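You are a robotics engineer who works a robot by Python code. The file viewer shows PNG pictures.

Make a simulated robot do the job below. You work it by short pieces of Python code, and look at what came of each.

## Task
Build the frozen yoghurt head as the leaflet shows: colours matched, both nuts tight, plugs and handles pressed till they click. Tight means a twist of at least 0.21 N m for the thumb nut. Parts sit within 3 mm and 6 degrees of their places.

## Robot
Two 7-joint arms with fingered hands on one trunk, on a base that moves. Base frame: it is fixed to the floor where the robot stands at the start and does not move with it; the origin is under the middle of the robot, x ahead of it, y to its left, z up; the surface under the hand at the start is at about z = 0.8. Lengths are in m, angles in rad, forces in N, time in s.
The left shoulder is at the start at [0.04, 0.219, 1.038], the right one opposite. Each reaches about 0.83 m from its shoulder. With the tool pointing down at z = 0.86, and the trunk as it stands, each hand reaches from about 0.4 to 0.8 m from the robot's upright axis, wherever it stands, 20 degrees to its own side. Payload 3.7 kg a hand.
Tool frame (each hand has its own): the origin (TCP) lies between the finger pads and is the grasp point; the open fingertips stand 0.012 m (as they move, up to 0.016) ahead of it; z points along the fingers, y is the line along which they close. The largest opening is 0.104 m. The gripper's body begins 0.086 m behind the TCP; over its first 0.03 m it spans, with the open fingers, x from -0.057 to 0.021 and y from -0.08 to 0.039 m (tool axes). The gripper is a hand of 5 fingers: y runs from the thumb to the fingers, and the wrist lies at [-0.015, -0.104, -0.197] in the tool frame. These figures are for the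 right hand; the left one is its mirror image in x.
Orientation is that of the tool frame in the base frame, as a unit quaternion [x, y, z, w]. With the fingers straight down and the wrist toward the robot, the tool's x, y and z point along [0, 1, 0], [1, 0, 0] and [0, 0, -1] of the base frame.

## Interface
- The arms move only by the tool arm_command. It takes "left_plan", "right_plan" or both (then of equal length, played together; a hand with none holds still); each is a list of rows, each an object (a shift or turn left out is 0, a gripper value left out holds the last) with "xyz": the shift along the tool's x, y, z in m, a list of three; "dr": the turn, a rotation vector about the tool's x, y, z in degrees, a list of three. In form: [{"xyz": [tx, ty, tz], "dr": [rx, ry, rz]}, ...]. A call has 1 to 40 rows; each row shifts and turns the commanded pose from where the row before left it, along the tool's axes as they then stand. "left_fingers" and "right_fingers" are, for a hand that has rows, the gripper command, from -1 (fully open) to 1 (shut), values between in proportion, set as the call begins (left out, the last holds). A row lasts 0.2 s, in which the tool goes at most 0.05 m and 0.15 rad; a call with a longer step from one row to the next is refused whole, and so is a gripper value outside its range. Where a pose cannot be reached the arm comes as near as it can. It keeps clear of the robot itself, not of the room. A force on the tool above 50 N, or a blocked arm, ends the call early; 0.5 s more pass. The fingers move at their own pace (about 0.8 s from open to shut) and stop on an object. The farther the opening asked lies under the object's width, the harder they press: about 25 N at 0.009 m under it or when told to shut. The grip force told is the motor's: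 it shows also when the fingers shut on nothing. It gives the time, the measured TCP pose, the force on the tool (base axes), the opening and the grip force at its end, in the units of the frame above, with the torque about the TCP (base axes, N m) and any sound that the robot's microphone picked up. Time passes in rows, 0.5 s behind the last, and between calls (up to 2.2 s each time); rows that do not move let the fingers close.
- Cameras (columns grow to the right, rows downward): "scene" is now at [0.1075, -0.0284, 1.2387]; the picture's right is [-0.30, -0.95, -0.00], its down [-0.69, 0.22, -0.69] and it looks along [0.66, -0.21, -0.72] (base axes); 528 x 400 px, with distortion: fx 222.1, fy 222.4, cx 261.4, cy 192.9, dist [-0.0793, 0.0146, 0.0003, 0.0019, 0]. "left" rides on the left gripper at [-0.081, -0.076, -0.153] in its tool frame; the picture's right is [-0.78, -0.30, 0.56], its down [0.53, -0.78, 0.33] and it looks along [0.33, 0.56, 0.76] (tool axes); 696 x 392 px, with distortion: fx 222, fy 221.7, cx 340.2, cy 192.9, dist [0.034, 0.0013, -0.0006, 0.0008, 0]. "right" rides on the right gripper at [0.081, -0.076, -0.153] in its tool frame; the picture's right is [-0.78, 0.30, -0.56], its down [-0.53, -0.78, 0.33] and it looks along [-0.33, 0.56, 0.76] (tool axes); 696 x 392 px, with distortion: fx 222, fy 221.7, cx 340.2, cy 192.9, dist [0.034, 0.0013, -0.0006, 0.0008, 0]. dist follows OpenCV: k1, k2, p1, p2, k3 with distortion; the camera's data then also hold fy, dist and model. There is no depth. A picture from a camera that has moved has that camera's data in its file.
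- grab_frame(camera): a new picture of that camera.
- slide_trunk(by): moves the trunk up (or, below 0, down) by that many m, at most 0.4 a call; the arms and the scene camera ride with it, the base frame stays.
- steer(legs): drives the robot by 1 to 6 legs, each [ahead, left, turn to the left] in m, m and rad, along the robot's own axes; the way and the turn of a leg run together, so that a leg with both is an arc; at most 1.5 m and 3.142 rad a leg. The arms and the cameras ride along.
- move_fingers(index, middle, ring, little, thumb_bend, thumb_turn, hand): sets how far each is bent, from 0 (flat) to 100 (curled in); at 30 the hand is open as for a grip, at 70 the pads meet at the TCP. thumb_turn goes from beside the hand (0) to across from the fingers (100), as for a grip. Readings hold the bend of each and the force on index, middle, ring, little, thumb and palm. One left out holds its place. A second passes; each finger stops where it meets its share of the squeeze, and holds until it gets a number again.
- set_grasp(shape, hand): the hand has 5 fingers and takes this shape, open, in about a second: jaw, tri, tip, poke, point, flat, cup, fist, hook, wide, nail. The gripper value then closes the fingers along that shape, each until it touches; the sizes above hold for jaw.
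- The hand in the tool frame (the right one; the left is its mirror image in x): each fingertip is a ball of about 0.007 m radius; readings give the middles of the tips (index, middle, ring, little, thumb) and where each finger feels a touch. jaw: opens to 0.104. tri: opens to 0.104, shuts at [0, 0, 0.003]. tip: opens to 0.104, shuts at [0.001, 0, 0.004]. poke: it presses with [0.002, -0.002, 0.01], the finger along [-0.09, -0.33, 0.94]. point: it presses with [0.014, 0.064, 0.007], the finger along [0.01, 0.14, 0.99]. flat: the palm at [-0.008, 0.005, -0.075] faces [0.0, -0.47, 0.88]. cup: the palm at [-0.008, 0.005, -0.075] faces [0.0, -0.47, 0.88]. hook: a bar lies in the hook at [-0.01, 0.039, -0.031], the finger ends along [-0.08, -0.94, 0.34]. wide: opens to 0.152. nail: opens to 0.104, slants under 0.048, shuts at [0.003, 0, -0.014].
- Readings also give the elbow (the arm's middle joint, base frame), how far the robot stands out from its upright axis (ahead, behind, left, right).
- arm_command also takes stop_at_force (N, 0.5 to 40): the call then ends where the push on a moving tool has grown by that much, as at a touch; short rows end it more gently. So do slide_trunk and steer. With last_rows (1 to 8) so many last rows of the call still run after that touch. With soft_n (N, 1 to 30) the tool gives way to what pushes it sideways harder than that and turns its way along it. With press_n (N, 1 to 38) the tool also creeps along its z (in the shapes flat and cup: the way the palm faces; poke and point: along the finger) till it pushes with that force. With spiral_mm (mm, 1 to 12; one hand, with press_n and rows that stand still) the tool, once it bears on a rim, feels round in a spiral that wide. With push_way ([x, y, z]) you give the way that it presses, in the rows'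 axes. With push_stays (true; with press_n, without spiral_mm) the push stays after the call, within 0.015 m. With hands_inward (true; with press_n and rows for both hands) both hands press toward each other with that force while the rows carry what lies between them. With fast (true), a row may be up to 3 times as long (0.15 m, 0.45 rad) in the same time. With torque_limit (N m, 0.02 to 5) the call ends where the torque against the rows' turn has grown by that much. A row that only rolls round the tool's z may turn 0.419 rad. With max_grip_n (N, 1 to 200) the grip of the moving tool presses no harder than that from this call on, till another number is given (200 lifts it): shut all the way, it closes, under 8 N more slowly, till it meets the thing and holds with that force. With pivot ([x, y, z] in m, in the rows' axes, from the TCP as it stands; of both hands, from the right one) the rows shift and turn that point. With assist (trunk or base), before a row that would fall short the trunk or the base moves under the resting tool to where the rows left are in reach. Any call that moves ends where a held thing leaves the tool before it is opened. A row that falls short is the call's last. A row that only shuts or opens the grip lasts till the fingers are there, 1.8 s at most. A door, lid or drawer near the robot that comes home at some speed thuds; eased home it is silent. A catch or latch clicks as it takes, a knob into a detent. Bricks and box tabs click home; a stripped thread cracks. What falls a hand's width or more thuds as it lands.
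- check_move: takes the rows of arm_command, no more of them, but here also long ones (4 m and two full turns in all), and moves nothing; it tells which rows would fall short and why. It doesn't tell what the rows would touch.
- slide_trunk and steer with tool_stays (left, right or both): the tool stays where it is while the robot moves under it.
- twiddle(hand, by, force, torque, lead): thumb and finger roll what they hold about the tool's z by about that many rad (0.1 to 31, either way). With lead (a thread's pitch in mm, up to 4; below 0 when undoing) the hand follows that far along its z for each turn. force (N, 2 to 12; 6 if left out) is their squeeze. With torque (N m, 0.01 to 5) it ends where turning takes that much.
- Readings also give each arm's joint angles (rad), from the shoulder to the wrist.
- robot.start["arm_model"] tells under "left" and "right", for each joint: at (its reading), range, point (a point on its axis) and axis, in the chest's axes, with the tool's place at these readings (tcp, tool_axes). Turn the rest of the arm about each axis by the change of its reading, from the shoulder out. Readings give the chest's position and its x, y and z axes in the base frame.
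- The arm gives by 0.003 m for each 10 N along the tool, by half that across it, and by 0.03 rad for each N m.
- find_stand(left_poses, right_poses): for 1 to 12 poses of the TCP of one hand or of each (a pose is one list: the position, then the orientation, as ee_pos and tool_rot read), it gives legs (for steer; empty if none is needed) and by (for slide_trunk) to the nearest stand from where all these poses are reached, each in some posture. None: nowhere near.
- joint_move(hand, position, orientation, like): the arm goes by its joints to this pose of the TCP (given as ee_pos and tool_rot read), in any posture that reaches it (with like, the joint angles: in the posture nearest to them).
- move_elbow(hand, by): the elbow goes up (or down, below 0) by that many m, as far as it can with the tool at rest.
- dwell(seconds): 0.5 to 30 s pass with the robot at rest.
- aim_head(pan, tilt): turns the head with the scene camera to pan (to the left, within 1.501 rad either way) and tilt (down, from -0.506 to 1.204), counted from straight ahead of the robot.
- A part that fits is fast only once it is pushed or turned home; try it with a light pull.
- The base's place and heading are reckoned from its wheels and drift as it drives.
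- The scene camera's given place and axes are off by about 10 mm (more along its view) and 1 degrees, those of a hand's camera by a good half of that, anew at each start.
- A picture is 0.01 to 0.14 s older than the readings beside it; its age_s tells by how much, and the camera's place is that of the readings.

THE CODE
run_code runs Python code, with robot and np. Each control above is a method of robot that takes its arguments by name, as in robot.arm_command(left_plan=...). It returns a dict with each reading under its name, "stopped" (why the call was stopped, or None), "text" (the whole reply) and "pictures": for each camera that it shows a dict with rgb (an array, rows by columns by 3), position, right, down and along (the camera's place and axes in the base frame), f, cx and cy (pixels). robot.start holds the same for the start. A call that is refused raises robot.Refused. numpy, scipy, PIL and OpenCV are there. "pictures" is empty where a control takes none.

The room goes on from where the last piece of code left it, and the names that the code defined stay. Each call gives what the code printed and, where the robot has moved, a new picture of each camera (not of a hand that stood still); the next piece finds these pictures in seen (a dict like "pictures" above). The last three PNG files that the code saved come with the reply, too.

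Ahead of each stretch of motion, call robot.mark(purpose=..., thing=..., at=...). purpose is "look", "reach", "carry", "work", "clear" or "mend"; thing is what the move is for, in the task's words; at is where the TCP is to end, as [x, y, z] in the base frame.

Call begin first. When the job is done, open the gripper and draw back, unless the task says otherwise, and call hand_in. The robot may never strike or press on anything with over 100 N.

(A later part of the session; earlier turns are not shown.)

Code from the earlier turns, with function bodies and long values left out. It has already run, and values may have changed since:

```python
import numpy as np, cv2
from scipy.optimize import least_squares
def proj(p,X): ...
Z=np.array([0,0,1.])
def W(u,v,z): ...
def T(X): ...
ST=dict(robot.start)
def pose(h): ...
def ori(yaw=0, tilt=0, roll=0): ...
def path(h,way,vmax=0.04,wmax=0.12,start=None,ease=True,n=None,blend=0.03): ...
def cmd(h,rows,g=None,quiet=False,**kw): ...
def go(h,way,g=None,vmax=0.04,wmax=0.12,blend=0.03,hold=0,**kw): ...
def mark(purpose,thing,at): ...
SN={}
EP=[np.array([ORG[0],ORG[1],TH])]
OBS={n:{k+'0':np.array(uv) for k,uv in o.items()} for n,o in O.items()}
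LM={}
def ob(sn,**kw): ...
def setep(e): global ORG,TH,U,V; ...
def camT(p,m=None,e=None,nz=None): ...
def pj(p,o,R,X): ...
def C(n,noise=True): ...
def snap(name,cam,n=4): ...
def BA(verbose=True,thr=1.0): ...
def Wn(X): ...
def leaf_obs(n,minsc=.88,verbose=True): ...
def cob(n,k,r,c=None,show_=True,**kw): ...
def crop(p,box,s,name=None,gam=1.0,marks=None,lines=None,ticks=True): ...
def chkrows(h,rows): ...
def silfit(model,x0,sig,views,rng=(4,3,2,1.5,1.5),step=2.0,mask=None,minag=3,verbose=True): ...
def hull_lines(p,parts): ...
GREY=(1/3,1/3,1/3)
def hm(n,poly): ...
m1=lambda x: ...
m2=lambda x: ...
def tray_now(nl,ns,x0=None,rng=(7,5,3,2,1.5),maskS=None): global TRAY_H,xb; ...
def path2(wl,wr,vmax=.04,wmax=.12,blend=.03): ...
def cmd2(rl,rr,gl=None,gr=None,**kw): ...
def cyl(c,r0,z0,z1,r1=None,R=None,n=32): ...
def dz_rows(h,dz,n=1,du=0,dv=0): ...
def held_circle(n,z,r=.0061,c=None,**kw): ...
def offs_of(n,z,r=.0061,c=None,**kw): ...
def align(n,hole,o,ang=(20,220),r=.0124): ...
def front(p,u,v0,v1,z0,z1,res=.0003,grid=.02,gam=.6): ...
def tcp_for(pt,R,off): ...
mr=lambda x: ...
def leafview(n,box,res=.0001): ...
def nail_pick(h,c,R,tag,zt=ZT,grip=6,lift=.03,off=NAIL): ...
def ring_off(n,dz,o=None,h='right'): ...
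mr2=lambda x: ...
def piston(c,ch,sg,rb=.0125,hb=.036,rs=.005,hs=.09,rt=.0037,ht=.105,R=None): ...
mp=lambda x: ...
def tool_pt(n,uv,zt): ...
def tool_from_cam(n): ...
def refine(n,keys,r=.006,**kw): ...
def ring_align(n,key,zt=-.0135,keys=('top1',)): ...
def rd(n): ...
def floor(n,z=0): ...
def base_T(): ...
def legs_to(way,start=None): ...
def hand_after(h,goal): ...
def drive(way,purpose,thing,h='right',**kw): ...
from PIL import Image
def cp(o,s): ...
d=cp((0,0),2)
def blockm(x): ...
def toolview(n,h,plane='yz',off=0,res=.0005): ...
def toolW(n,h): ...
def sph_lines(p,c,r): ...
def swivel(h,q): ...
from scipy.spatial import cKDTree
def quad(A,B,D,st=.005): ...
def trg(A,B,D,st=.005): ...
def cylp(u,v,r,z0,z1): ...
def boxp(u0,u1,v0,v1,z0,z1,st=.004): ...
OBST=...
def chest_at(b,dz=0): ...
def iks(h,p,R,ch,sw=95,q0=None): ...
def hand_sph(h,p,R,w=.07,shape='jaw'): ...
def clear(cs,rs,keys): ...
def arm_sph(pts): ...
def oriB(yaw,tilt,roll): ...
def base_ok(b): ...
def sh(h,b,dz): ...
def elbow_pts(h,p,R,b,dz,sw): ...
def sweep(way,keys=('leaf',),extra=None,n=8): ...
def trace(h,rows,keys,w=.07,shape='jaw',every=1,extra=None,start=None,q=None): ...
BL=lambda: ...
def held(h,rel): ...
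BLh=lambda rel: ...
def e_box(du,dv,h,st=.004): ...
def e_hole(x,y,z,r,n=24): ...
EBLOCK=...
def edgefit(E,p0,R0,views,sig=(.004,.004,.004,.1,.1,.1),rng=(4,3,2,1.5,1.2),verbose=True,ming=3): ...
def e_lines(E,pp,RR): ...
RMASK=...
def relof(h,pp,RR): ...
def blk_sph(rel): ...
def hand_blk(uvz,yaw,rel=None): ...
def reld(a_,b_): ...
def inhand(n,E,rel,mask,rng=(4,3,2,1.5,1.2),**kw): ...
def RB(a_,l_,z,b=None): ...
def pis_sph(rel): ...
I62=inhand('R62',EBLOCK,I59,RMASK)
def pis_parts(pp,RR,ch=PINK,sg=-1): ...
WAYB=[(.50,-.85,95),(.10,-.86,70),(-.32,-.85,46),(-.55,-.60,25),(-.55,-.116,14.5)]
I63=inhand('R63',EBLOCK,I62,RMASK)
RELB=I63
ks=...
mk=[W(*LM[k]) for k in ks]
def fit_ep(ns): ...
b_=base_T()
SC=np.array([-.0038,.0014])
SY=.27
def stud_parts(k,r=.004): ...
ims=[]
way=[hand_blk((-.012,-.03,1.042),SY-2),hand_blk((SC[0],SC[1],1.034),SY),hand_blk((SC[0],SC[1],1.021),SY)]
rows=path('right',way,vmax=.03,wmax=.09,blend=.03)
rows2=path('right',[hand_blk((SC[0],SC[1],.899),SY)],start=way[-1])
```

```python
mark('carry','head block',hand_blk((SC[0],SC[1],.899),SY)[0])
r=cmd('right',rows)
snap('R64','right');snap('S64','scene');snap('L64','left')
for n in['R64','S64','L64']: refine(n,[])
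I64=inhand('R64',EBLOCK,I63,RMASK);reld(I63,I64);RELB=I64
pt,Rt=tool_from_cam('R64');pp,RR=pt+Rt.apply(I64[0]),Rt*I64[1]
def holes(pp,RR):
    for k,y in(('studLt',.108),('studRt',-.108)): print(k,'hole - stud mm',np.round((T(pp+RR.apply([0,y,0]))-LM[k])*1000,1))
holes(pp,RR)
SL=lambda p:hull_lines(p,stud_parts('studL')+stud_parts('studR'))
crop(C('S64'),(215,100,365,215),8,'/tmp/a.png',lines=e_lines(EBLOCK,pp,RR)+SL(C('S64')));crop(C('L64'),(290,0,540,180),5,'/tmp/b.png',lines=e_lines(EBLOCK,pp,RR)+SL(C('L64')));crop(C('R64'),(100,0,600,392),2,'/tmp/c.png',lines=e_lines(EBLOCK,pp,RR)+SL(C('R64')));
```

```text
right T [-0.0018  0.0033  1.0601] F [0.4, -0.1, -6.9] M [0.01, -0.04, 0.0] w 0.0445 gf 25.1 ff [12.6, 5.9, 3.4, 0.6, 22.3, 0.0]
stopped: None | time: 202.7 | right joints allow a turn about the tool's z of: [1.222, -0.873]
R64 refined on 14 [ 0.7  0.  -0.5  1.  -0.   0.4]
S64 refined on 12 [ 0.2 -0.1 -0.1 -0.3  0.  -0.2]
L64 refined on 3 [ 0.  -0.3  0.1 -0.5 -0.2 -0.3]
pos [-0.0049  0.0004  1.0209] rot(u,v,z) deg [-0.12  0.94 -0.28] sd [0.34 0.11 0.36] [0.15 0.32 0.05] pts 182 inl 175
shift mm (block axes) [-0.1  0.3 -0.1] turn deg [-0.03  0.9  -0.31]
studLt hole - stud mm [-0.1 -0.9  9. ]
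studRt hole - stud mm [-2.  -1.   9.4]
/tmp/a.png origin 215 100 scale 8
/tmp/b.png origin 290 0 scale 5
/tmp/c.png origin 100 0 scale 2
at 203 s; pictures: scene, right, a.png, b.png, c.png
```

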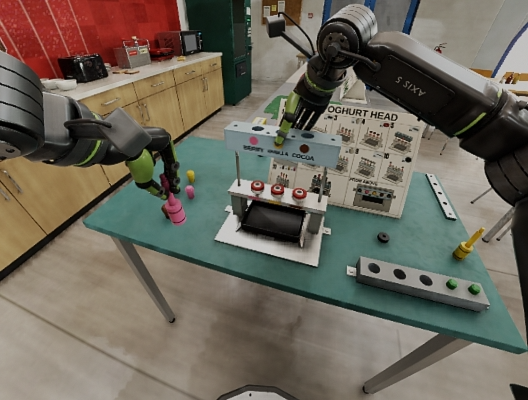

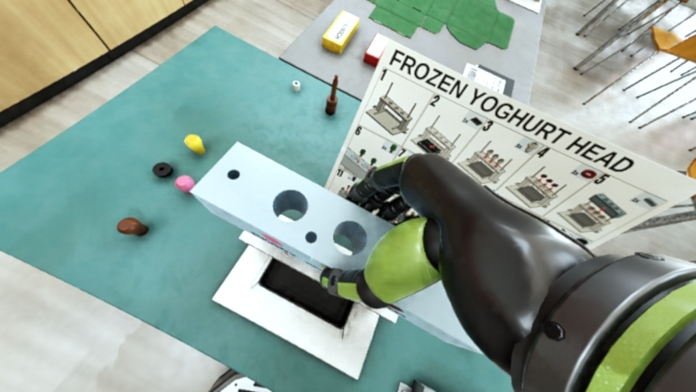

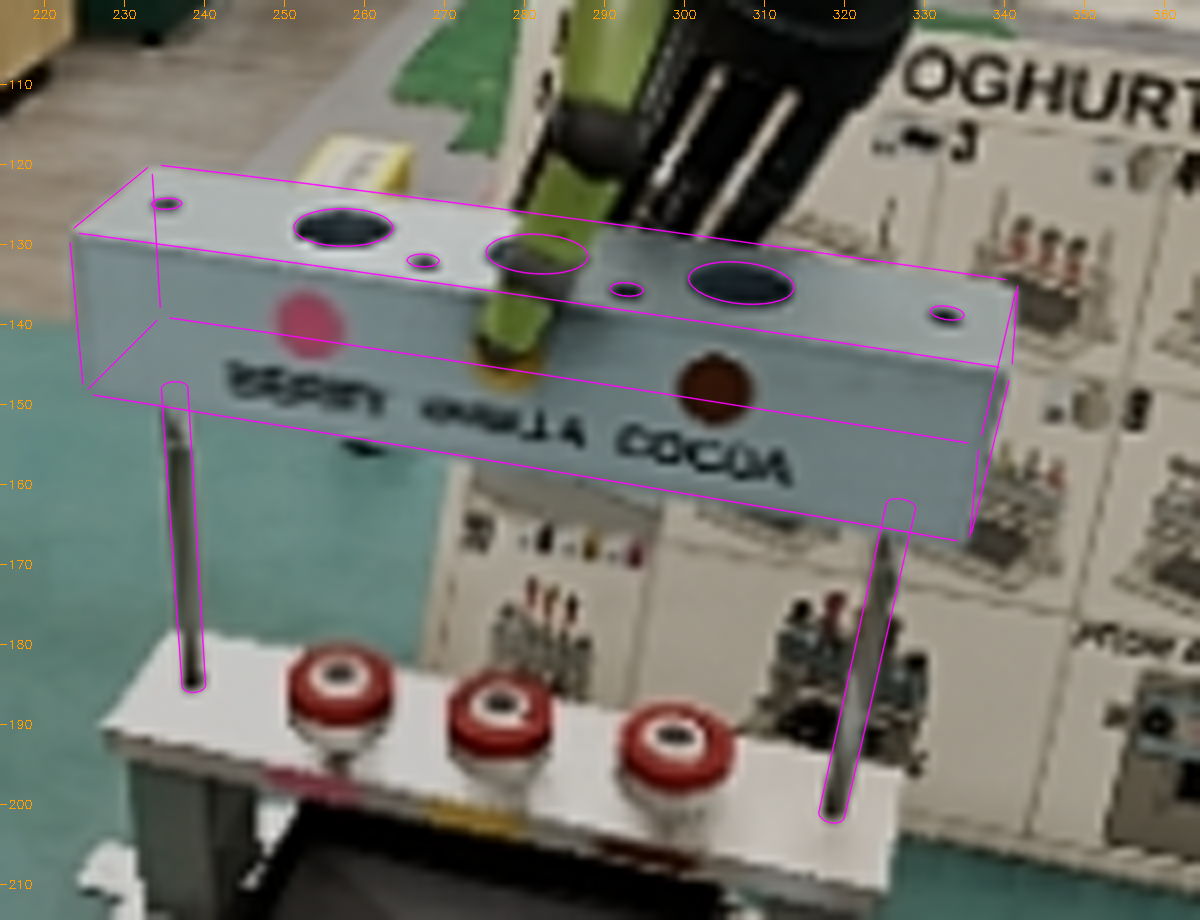

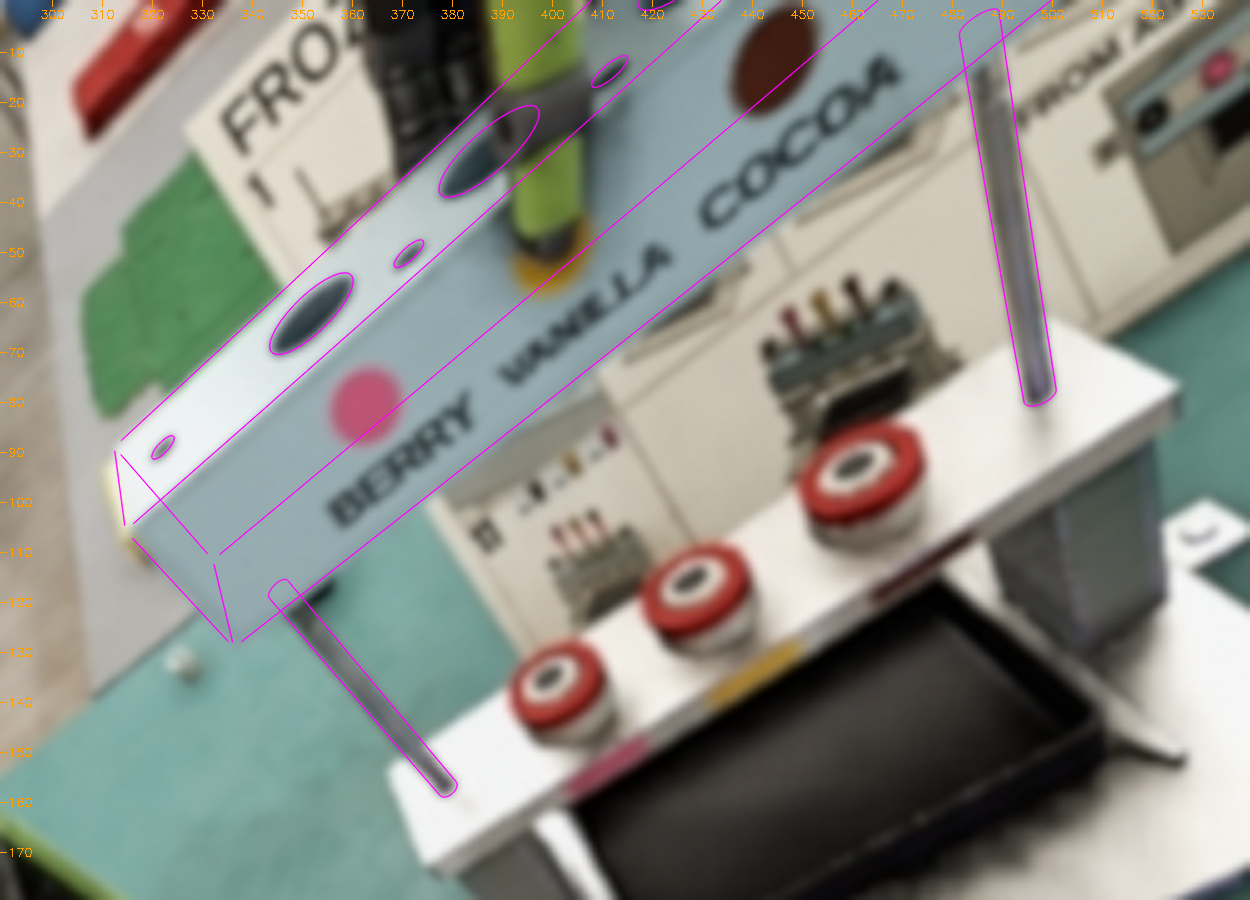

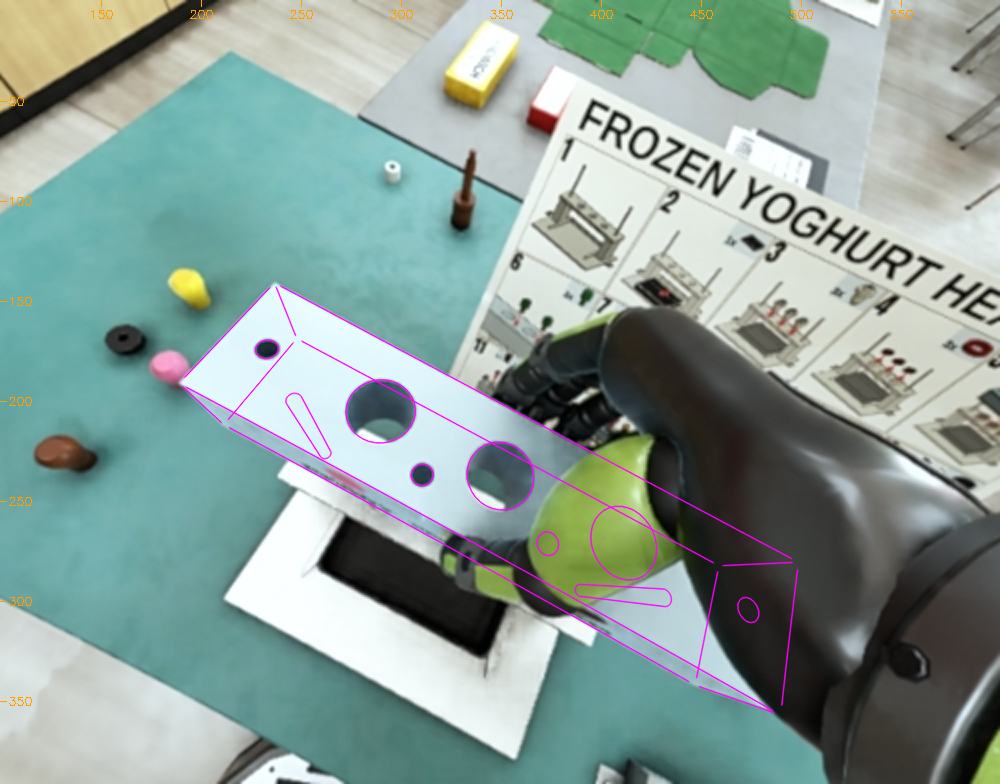

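```python
e=cp((100,0),2);ob('R64',baseFL=e(224,600),baseFR=e(516,759),spacer=e(392,168),btop=e(472,151),nutL=e(125,338))
refine('R64',[]);refine('S64',['top1','top2','top3']);refine('L64',['top1','top2','top3'])
SM=[[(276,100),(330,100),(312,131),(288,131),(284,147),(273,147)]];LMK=[[(360,0),(412,0),(408,55),(390,55),(388,32),(366,36)]]
def mkblock(h): return e_box(.056,.25,h)+[e_hole(0,y,h,.0137,32) for y in(-.055,0,.055)]+[e_hole(0,y,h,.0043,16) for y in(-.108,.108)]+[e_hole(-.015,y,h,.0043,16) for y in(-.0275,.0275)]
for h_ in(.049,.050):
    E_=mkblock(h_)
    for vs in([hm('R64',RMASK)],[hm('S64',SM),hm('L64',LMK)],[hm('R64',RMASK),hm('S64',SM),hm('L64',LMK)]):
        p3,R3=edgefit(E_,pp,RR,vs,rng=(2,1.5,1.2));holes(p3,R3)
```

```text
R64 refined on 19 [ 0.7  0.1 -0.5  1.2 -0.3 -0.1]
S64 refined on 15 [ 0.2 -0.1  0.  -0.1  0.  -0.3]
L64 refined on 6 [-0.1 -0.2  0.2 -0.4 -0.2 -0.3]
pos [-0.0048  0.0006  1.0209] rot(u,v,z) deg [-0.1   0.92 -0.31] sd [0.33 0.11 0.36] [0.15 0.32 0.05] pts 182 inl 176
studLt hole - stud mm [ 0.1 -0.8  9. ]
studRt hole - stud mm [-2.  -0.9  9.3]
pos [-0.0072  0.0003  1.021 ] rot(u,v,z) deg [-0.16  1.03 -0.89] sd [0.53 0.12 0.23] [0.14 0.13 0.29] pts 462 inl 417
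studLt hole - stud mm [-1.2 -1.   9. ]
studRt hole - stud mm [-5.5 -1.2  9.6]
pos [-0.0045  0.0009  1.02  ] rot(u,v,z) deg [ 0.17  0.83 -0.27] sd [0.1  0.06 0.06] [0.05 0.11 0.04] pts 652 inl 591
studLt hole - stud mm [ 0.3 -0.4  8.6]
studRt hole - stud mm [-1.7 -0.6  7.9]
pos [-0.0048  0.0005  1.0199] rot(u,v,z) deg [-0.11  0.93 -0.31] sd [0.34 0.11 0.36] [0.15 0.32 0.05] pts 182 inl 176
studLt hole - stud mm [ 0.1 -0.8  8. ]
studRt hole - stud mm [-2.  -0.9  8.3]
pos [-0.0046  0.0007  1.0191] rot(u,v,z) deg [ 0.17  0.91 -0.08] sd [0.49 0.12 0.22] [0.14 0.12 0.28] pts 464 inl 423
studLt hole - stud mm [-0.2 -0.6  7.6]
studRt hole - stud mm [-1.4 -0.7  7. ]
pos [-0.0045  0.0008  1.0191] rot(u,v,z) deg [ 0.11  0.77 -0.28] sd [0.1  0.06 0.06] [0.05 0.11 0.04] pts 638 inl 590
studLt hole - stud mm [ 0.3 -0.5  7.6]
studRt hole - stud mm [-1.7 -0.7  7.1]
at 203 s; pictures: none, as the robot has not moved
```

```python
BH=.05;EBLOCK=mkblock(BH)
RELn=relof('right',p3,R3)   # relative to the read pose, so the rows are a pure correction
def go_blk(zs,rel,vmax=.004,**kw):
    return go('right',[hand_blk((SC[0],SC[1],z),SY,rel) for z in zs],vmax=vmax,blend=.001,**kw)
p,R=pose('right');w1=hand_blk((SC[0],SC[1],1.016),SY,RELn);w2=hand_blk((SC[0],SC[1],1.002),SY,RELn)
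rows=path('right',[w1],n=2,ease=False)+path('right',[w2],n=4,start=w1,ease=False)
r=cmd('right',rows,stop_at_force=4)
snap('R65','right');snap('S65','scene');snap('L65','left')
def blkfit(i,pp,RR,msk=True):
    refine('R%d'%i,[]);refine('S%d'%i,['top1','top2','top3']);refine('L%d'%i,['top1','top2','top3'])
    p3,R3=edgefit(EBLOCK,pp,RR,[hm('R%d'%i,RMASK),C('S%d'%i),C('L%d'%i)],rng=(3,2,1.5,1.2));holes(p3,R3);return p3,R3
p3,R3=blkfit(65,*held('right',RELn))
crop(C('S65'),(215,100,365,215),8,'/tmp/a.png',lines=e_lines(EBLOCK,p3,R3));
```

```text
right T [-0.002   0.0033  1.044 ] F [-1.3, 0.5, -7.2] M [0.02, 0.02, -0.03] w 0.0445 gf 25.0 ff [12.2, 5.8, 3.5, 0.8, 22.6, 0.1]
stopped: None | time: 204.3 | right joints allow a turn about the tool's z of: [1.396, -0.873]
R65 refined on 15 [ 0.1 -0.8 -0.3 -0.5  0.2  0.1]
S65 refined on 15 [ 0.1 -0.1  0.  -0.  -0.  -0.3]
L65 refined on 7 [-0.1 -0.2  0.1 -0.4 -0.2 -0.5]
pos [-0.0033  0.0011  1.0024] rot(u,v,z) deg [ 0.47 -0.02  0.72] sd [0.1  0.05 0.05] [0.05 0.1  0.04] pts 771 inl 721
studLt hole - stud mm [-0.4 -0.2 -8.4]
studRt hole - stud mm [  1.4  -0.3 -10.2]
/tmp/a.png origin 215 100 scale 8
at 204 s; pictures: scene, right, a.png
```

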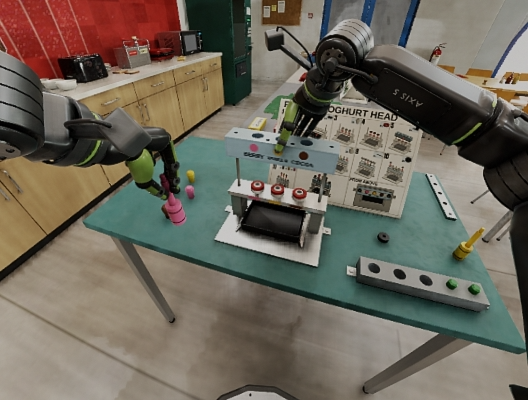

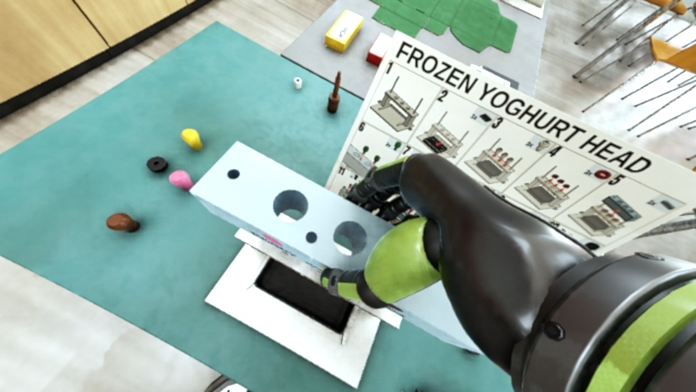

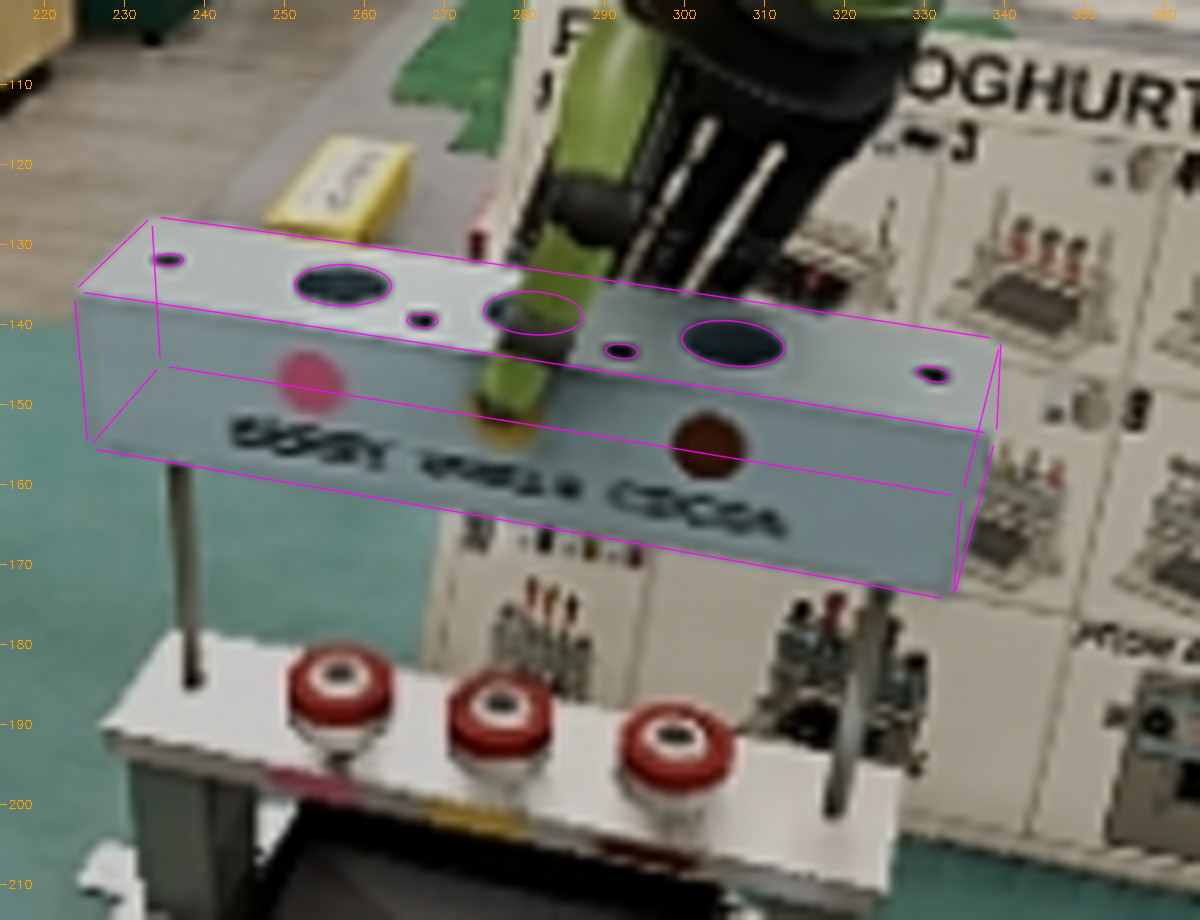

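```python
RELn=relof('right',p3,R3)
w1=hand_blk((-.0035,.0012,.93),.5,RELn);w2=hand_blk((-.0036,.0013,.910),.45,RELn)
rows=path('right',[w1],n=4,ease=False)+path('right',[w2],n=6,start=w1,ease=False)
r=cmd('right',rows,stop_at_force=8)
snap('R66','right');snap('S66','scene');snap('L66','left')
def blkfit2(i,pp,RR,vs=None):
    for c_ in 'RSL': refine(c_+'%d'%i,[])
    p3,R3=edgefit(EBLOCK,pp,RR,vs or [hm('R%d'%i,RMASK),C('S%d'%i),C('L%d'%i)],rng=(3,2,1.5,1.2));holes(p3,R3);return p3,R3
p3,R3=blkfit2(66,*held('right',RELn))
crop(C('S66'),(215,130,365,245),8,'/tmp/a.png',lines=e_lines(EBLOCK,p3,R3));crop(C('L66'),(320,10,560,200),5,'/tmp/b.png');
```

```text
right T [-0.0023  0.0042  0.958 ] F [0.3, -0.5, -4.1] M [-0.04, -0.1, -0.04] w 0.0445 gf 25.4 ff [12.6, 6.1, 3.8, 0.7, 22.9, 0.0]
stopped: stopped in row 10 (right hand): the force on the tool changed by as much as was asked; the commanded pose now lies on the row's line, as far along as the tool got | time: 209.2 | right joints allow a turn about the tool's z of: [1.571, -0.873] | stopped in row 10 (right hand): the force on the tool changed by as much as was asked; the commanded pose now lies on the row's line, as far along as the tool got
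R66 refined on 12 [ 0.2 -0.1  0.1  1.6 -0.2 -0.6]
S66 refined on 6 [ 0.  -0.1  0.1 -0.3 -0.1 -0.3]
L66 refined on 3 [ 0.2 -0.2  0.  -0.2 -0.3 -0.3]
pos [-0.0043  0.002   0.9166] rot(u,v,z) deg [-0.03  0.37  0.37] sd [0.1  0.05 0.06] [0.06 0.1  0.04] pts 880 inl 801
studLt hole - stud mm [ -0.7   0.7 -95.2]
studRt hole - stud mm [ -0.3   0.6 -95.1]
/tmp/a.png origin 215 130 scale 8
/tmp/b.png origin 320 10 scale 5
at 209 s; pictures: scene, right, a.png, b.png
```

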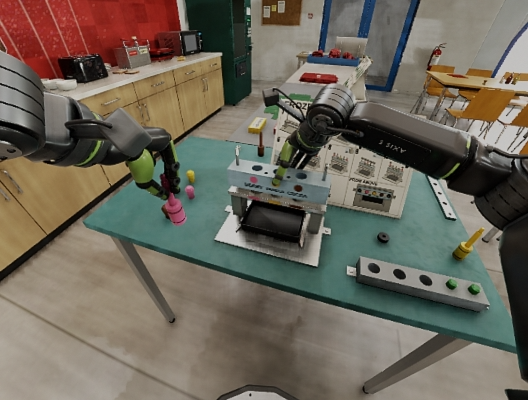

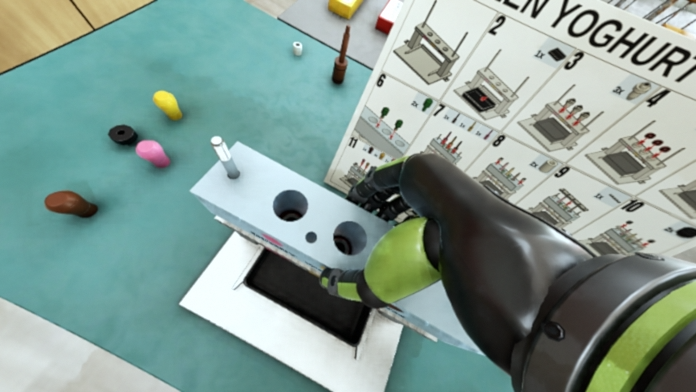

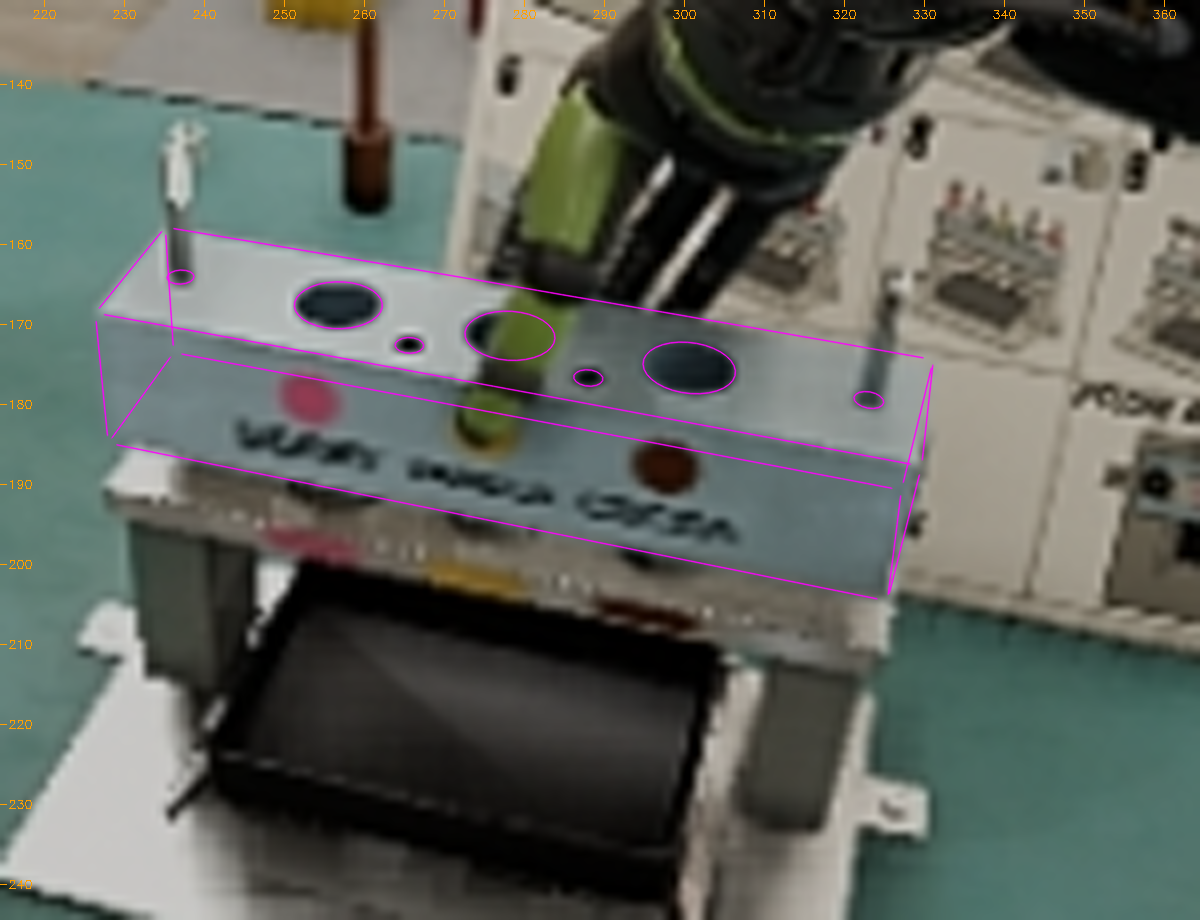

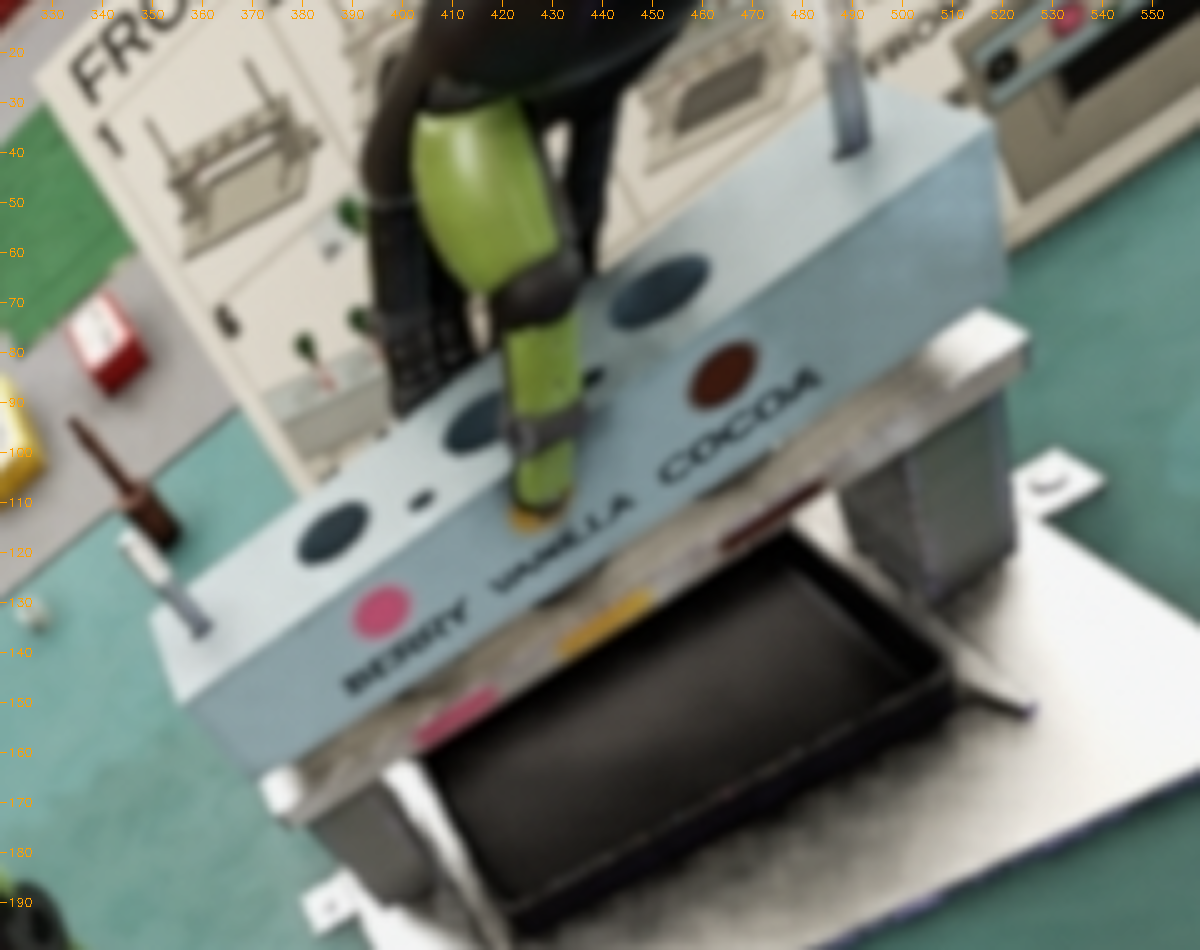

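```python
mark('work','head block',pose('right')[0]-Z*.003)
r=cmd('right',dz_rows('right',-.004,2)+[{}],stop_at_force=14)
snap('R67','right');snap('S67','scene');snap('L67','left')
p4,R4=blkfit2(67,p3,R3)
Image.fromarray(np.vstack([np.hstack([leafview('R63',(.33,.42,.17,.27),res=.00015),leafview('R63',(.0,.09,.085,.185),res=.00015)])])).save('/tmp/a.png')
```

```text
right T [-0.0025  0.0041  0.9568] F [0.4, 1.1, 3.1] M [-0.04, -0.17, -0.08] w 0.0445 gf 25.1 ff [12.6, 6.3, 3.7, 0.3, 23.1, 0.0]
stopped: None | time: 210.1 | right joints allow a turn about the tool's z of: [1.571, -0.873]
R67 refined on 12 [-0.6  0.  -0.5  0.3  0.5 -0.2]
S67 refined on 5 [ 0.  -0.1  0.  -0.2 -0.1 -0.2]
L67 refined on 3 [ 0.4  0.   0.1 -0.  -0.5  0.2]
pos [-0.0038  0.0022  0.9161] rot(u,v,z) deg [ 0.02 -0.11  0.34] sd [0.11 0.05 0.06] [0.06 0.12 0.04] pts 853 inl 783
studLt hole - stud mm [ -0.2   0.9 -95.6]
studRt hole - stud mm [  0.1   0.7 -95.7]
at 210 s; pictures: scene, a.png
```

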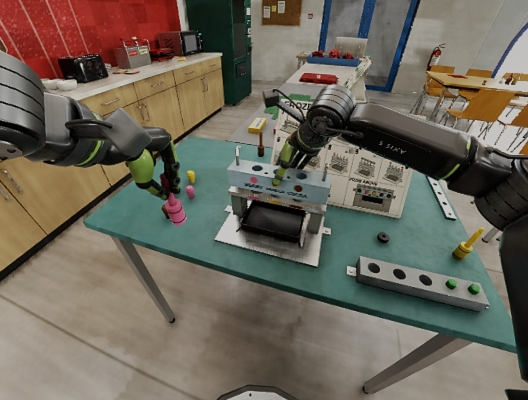

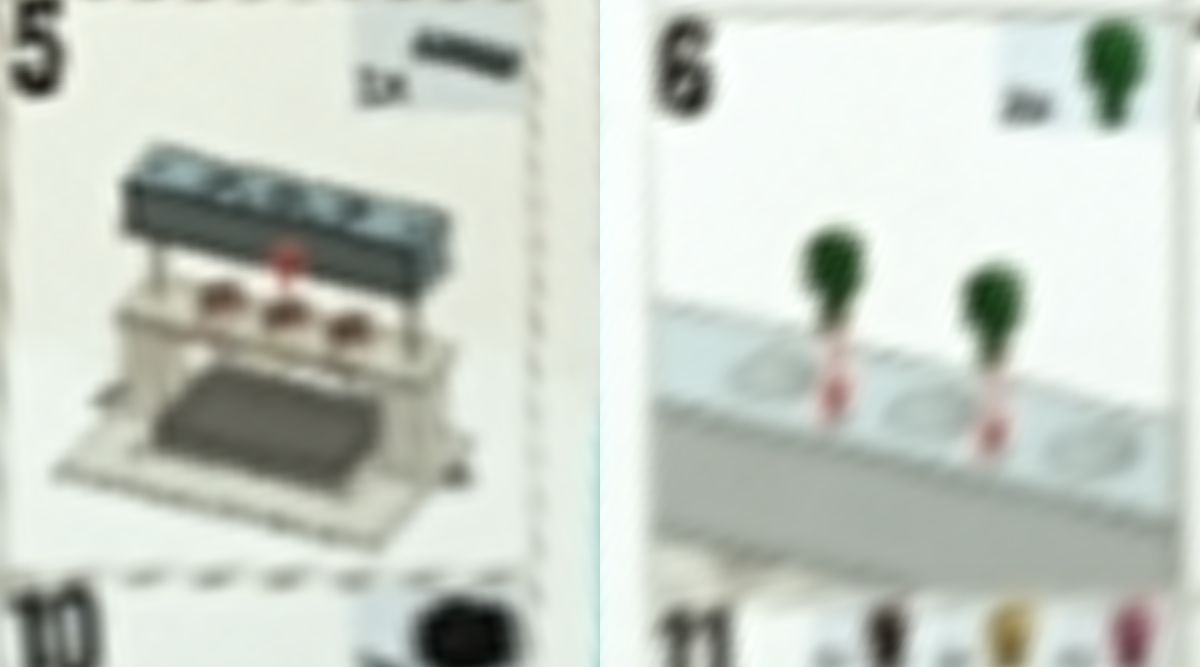

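```python
BLK=np.array([-.0039,.0018,.9161]);ZB=.9661
GRN=(-1,1.6,-.6)
ims=[];vs=[]
for n in SN:
    p=C(n);X=W(-.113,-.44,.84);dd=X-p['position']
    if dd@p['along']<.4*np.linalg.norm(dd): continue
    uv=proj(p,X);H_,W_=p['rgb'].shape[:2]
    if not(35<uv[0]<W_-35 and 35<uv[1]<H_-35): continue
    g=p['rgb'][int(uv[1])-30:int(uv[1])+30,int(uv[0])-35:int(uv[0])+35].astype(float);cnt=((g[...,1]>1.5*g[...,0])&(g[...,1]>1.5*g[...,2])&(g[...,1]>40)).sum()
    if cnt>40: print(n,np.round(np.linalg.norm(dd),2),cnt,end='; ')
for n in['S63','S27','S51','L58']:
    p=C(n);uv=proj(p,W(-.113,-.44,.84));ims.append(crop(p,(int(uv[0])-30,int(uv[1])-25,int(uv[0])+30,int(uv[1])+25),10,None,gam=.8))
ims=[cv2.resize(i,(600,500)) for i in ims]
Image.fromarray(np.vstack([np.hstack(ims[:2]),np.hstack(ims[2:])])).save('/tmp/a.png')
```

```text
S0 0.61 71; S1 0.61 75; S2 0.61 80; S3 0.61 78; S5 0.61 78; R6 0.48 155; R14 0.36 257; R15a 0.34 172; R16a 0.33 53; R16 0.36 240; R19 0.34 81; R20 0.29 187; R21a 0.28 56; R21 0.27 84; R22a 0.27 101; R22 0.28 59; R25 0.25 181; R28 0.24 44; R29 0.25 192; S39 0.62 44; S44 0.62 44; S49 0.63 41; S51 0.61 122; S52 0.61 122; S53 0.61 128; S54 0.61 121; S55 0.61 121; S56 0.61 121; L58 0.67 71; S63 0.64 67; S64 0.64 66; S65 0.64 62; S66 0.64 63; S67 0.64 72;
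at 210 s; pictures: a.png
```

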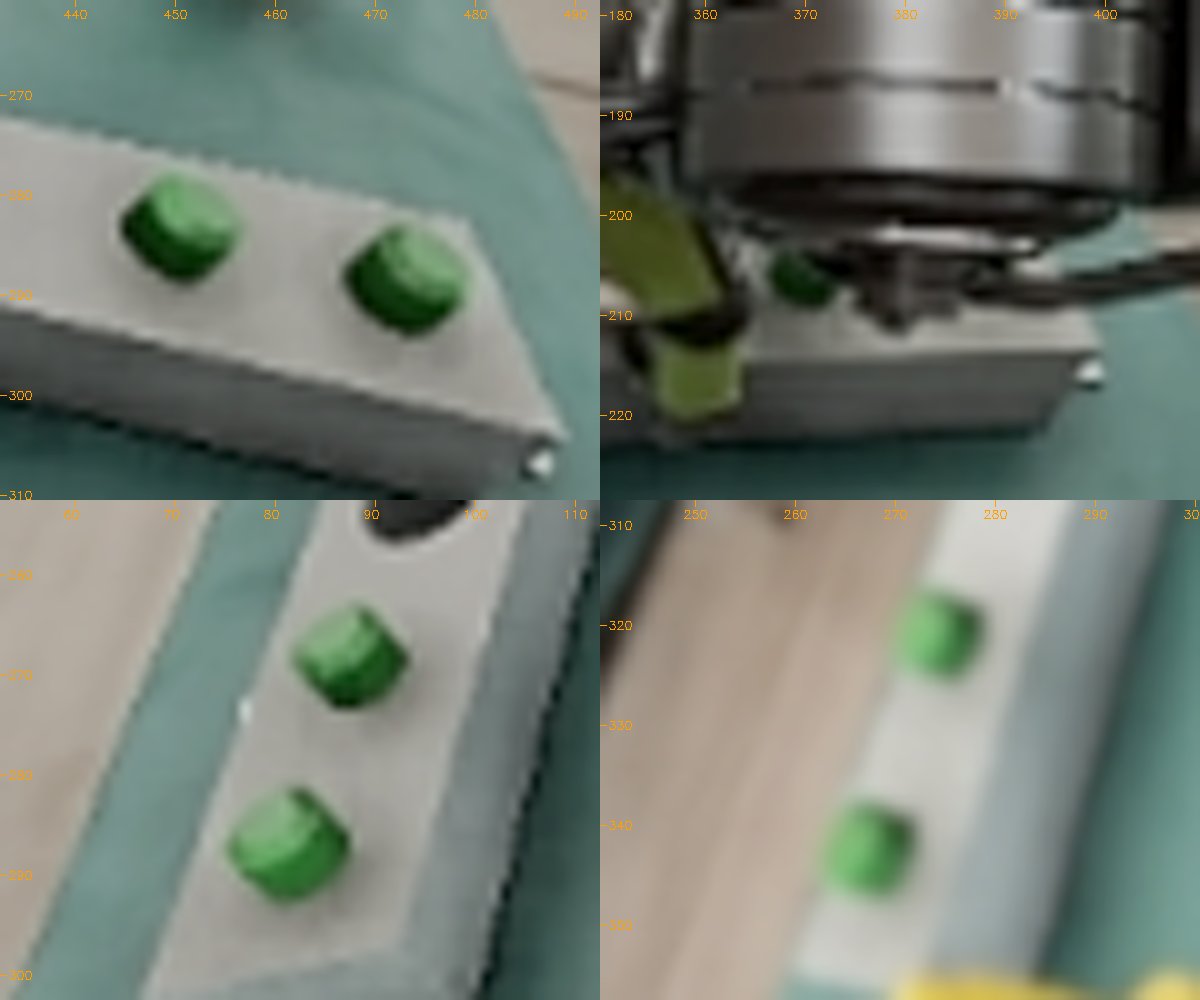

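```python
def plugs(x): return [(cyl((x[0],x[1],0),x[4],x[5],x[6]),GRN,-1),(cyl((x[2],x[3],0),x[4],x[5],x[6]),GRN,-1)]
vs=[C(n) for n in['S63','S67','S51','L58','R6','R14','R16','S0']]
xg=silfit(plugs,[-.113,-.417,-.113,-.465,.009,.833,.848],[.004]*4+[.002,.002,.003],vs)
ims=[]
for n in['S63','S51','R14','R16','R6','R25']:
    p=C(n);uv=proj(p,W(-.113,-.44,.84));ims.append(cv2.resize(crop(p,(int(uv[0])-35,int(uv[1])-30,int(uv[0])+35,int(uv[1])+30),7,None,gam=.8,lines=hull_lines(p,plugs(xg))),(490,420)))
Image.fromarray(np.vstack([np.hstack(ims[:3]),np.hstack(ims[3:])])).save('/tmp/a.png')
best=[(np.linalg.norm(Wn(LM['lf5'])-C(n)['position']),n) for n in SN if n in OBS['lf5']];print(sorted(best)[:6])
Image.fromarray(np.hstack([leafview(n,(.0,.09,.085,.185),res=.00015) for _,n in sorted(best)[:2]])).save('/tmp/b.png')
```

```text
fit [-0.1118 -0.4146 -0.1114 -0.4599  0.0082  0.8351  0.8471] 
  sd [0.0001 0.0002 0.0001 0.0002 0.0001 0.0002 0.0002] pts 278 inl 227
[(np.float64(0.28930386789560275), 'R35'), (np.float64(0.29525223818757923), 'R24'), (np.float64(0.2956785517735081), 'R30'), (np.float64(0.305759146215921), 'R42'), (np.float64(0.31449255870981024), 'R23'), (np.float64(0.3207312515232075), 'R66')]
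at 210 s; pictures: a.png, b.png
```

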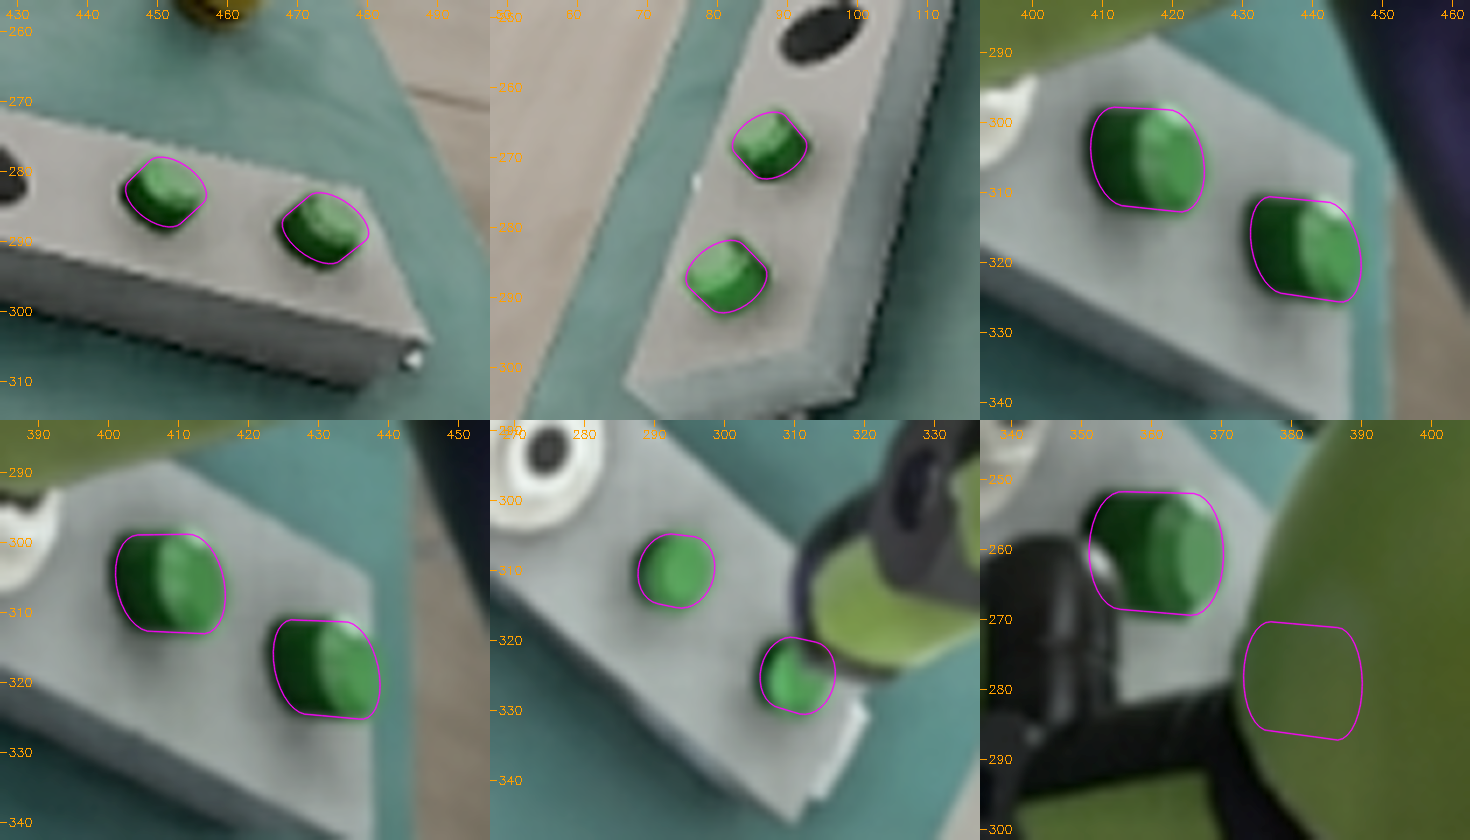

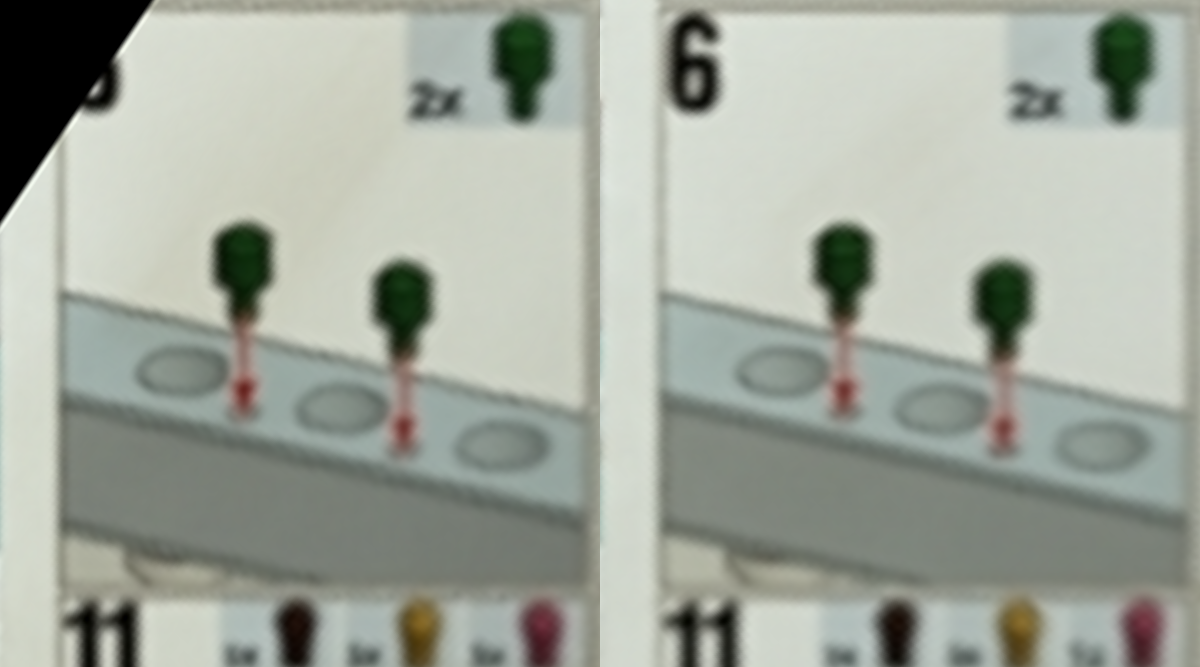

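```python
OBST['block']=cKDTree(boxp(-.032,.024,-.123,.127,.916,.966))
OBST['yel']=cKDTree(cylp(.0103,-.4837,.008,.8,.908))
p,R=pose('right');Rg=ori(0,0)
PL=[np.array([-.1118,-.4146]),np.array([-.1114,-.4599])]
way=[(p+Z*.045,R),(W(-.07,-.10,1.055),oriB(0,-4,14)),(W(-.11,-.33,1.0),ori(0,0,4)),(W(PL[0][0],PL[0][1],.895),Rg)]
rows=[{}]+path('right',way,blend=.05)
trace('right',rows,['studs','block','yel'],w=.08,every=2);print(chkrows('right',rows).split('\n')[0])
```

```text
0 [-0.003  0.004  0.957] [ 1.75  0.48 -1.48  1.59 -1.82  1.27 -1.7 ] e 0.000 {'studs': (0.031, 5), 'block': (0.01, 12), 'yel': (0.201, 38)}
2 [-0.009 -0.006  1.001] [ 1.83  0.49 -1.45  1.59 -1.75  1.35 -1.72] e 0.000 {'studs': (0.048, 5), 'block': (0.015, 21), 'yel': (0.221, 38)}
4 [-0.049 -0.068  1.038] [ 1.94  0.63 -1.41  1.8  -1.71  1.53 -1.64] e 0.000 {'studs': (0.009, 21), 'block': (0.051, 21), 'yel': (0.237, 38)}
6 [-0.076 -0.136  1.046] [ 2.03  0.8  -1.43  1.99 -1.65  1.61 -1.63] e 0.000 {'studs': (0.033, 15), 'block': (0.064, 18), 'yel': (0.252, 38)}
8 [-0.09  -0.212  1.028] [ 2.16  1.04 -1.58  2.15 -1.61  1.57 -1.73] e 0.000 {'studs': (0.095, 15), 'block': (0.092, 15), 'yel': (0.25, 24)}
10 [-0.103 -0.288  1.01 ] [ 2.57  1.26 -2.02  2.27 -1.59  1.48 -1.89] e 0.000 {'studs': (0.169, 16), 'block': (0.157, 15), 'yel': (0.185, 24)}
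12 [-0.11  -0.352  0.972] [ 2.97  1.51 -2.47  2.35 -1.71  1.52 -2.08] e 0.000 {'studs': (0.232, 16), 'block': (0.216, 16), 'yel': (0.123, 24)}
14 [-0.112 -0.402  0.91 ] [ 1.13  1.79 -0.92  2.38 -1.85  1.25 -2.19] e 0.000 {'studs': (0.259, 10), 'block': (0.246, 10), 'yel': (0.068, 25)}
15 [-0.112 -0.415  0.895] [ 1.29  1.81 -1.12  2.38 -1.9   1.22 -2.22] e 0.000 {'studs': (0.264, 10), 'block': (0.249, 10), 'yel': (0.057, 25)}
every row is in reach
at 210 s; pictures: scene
```

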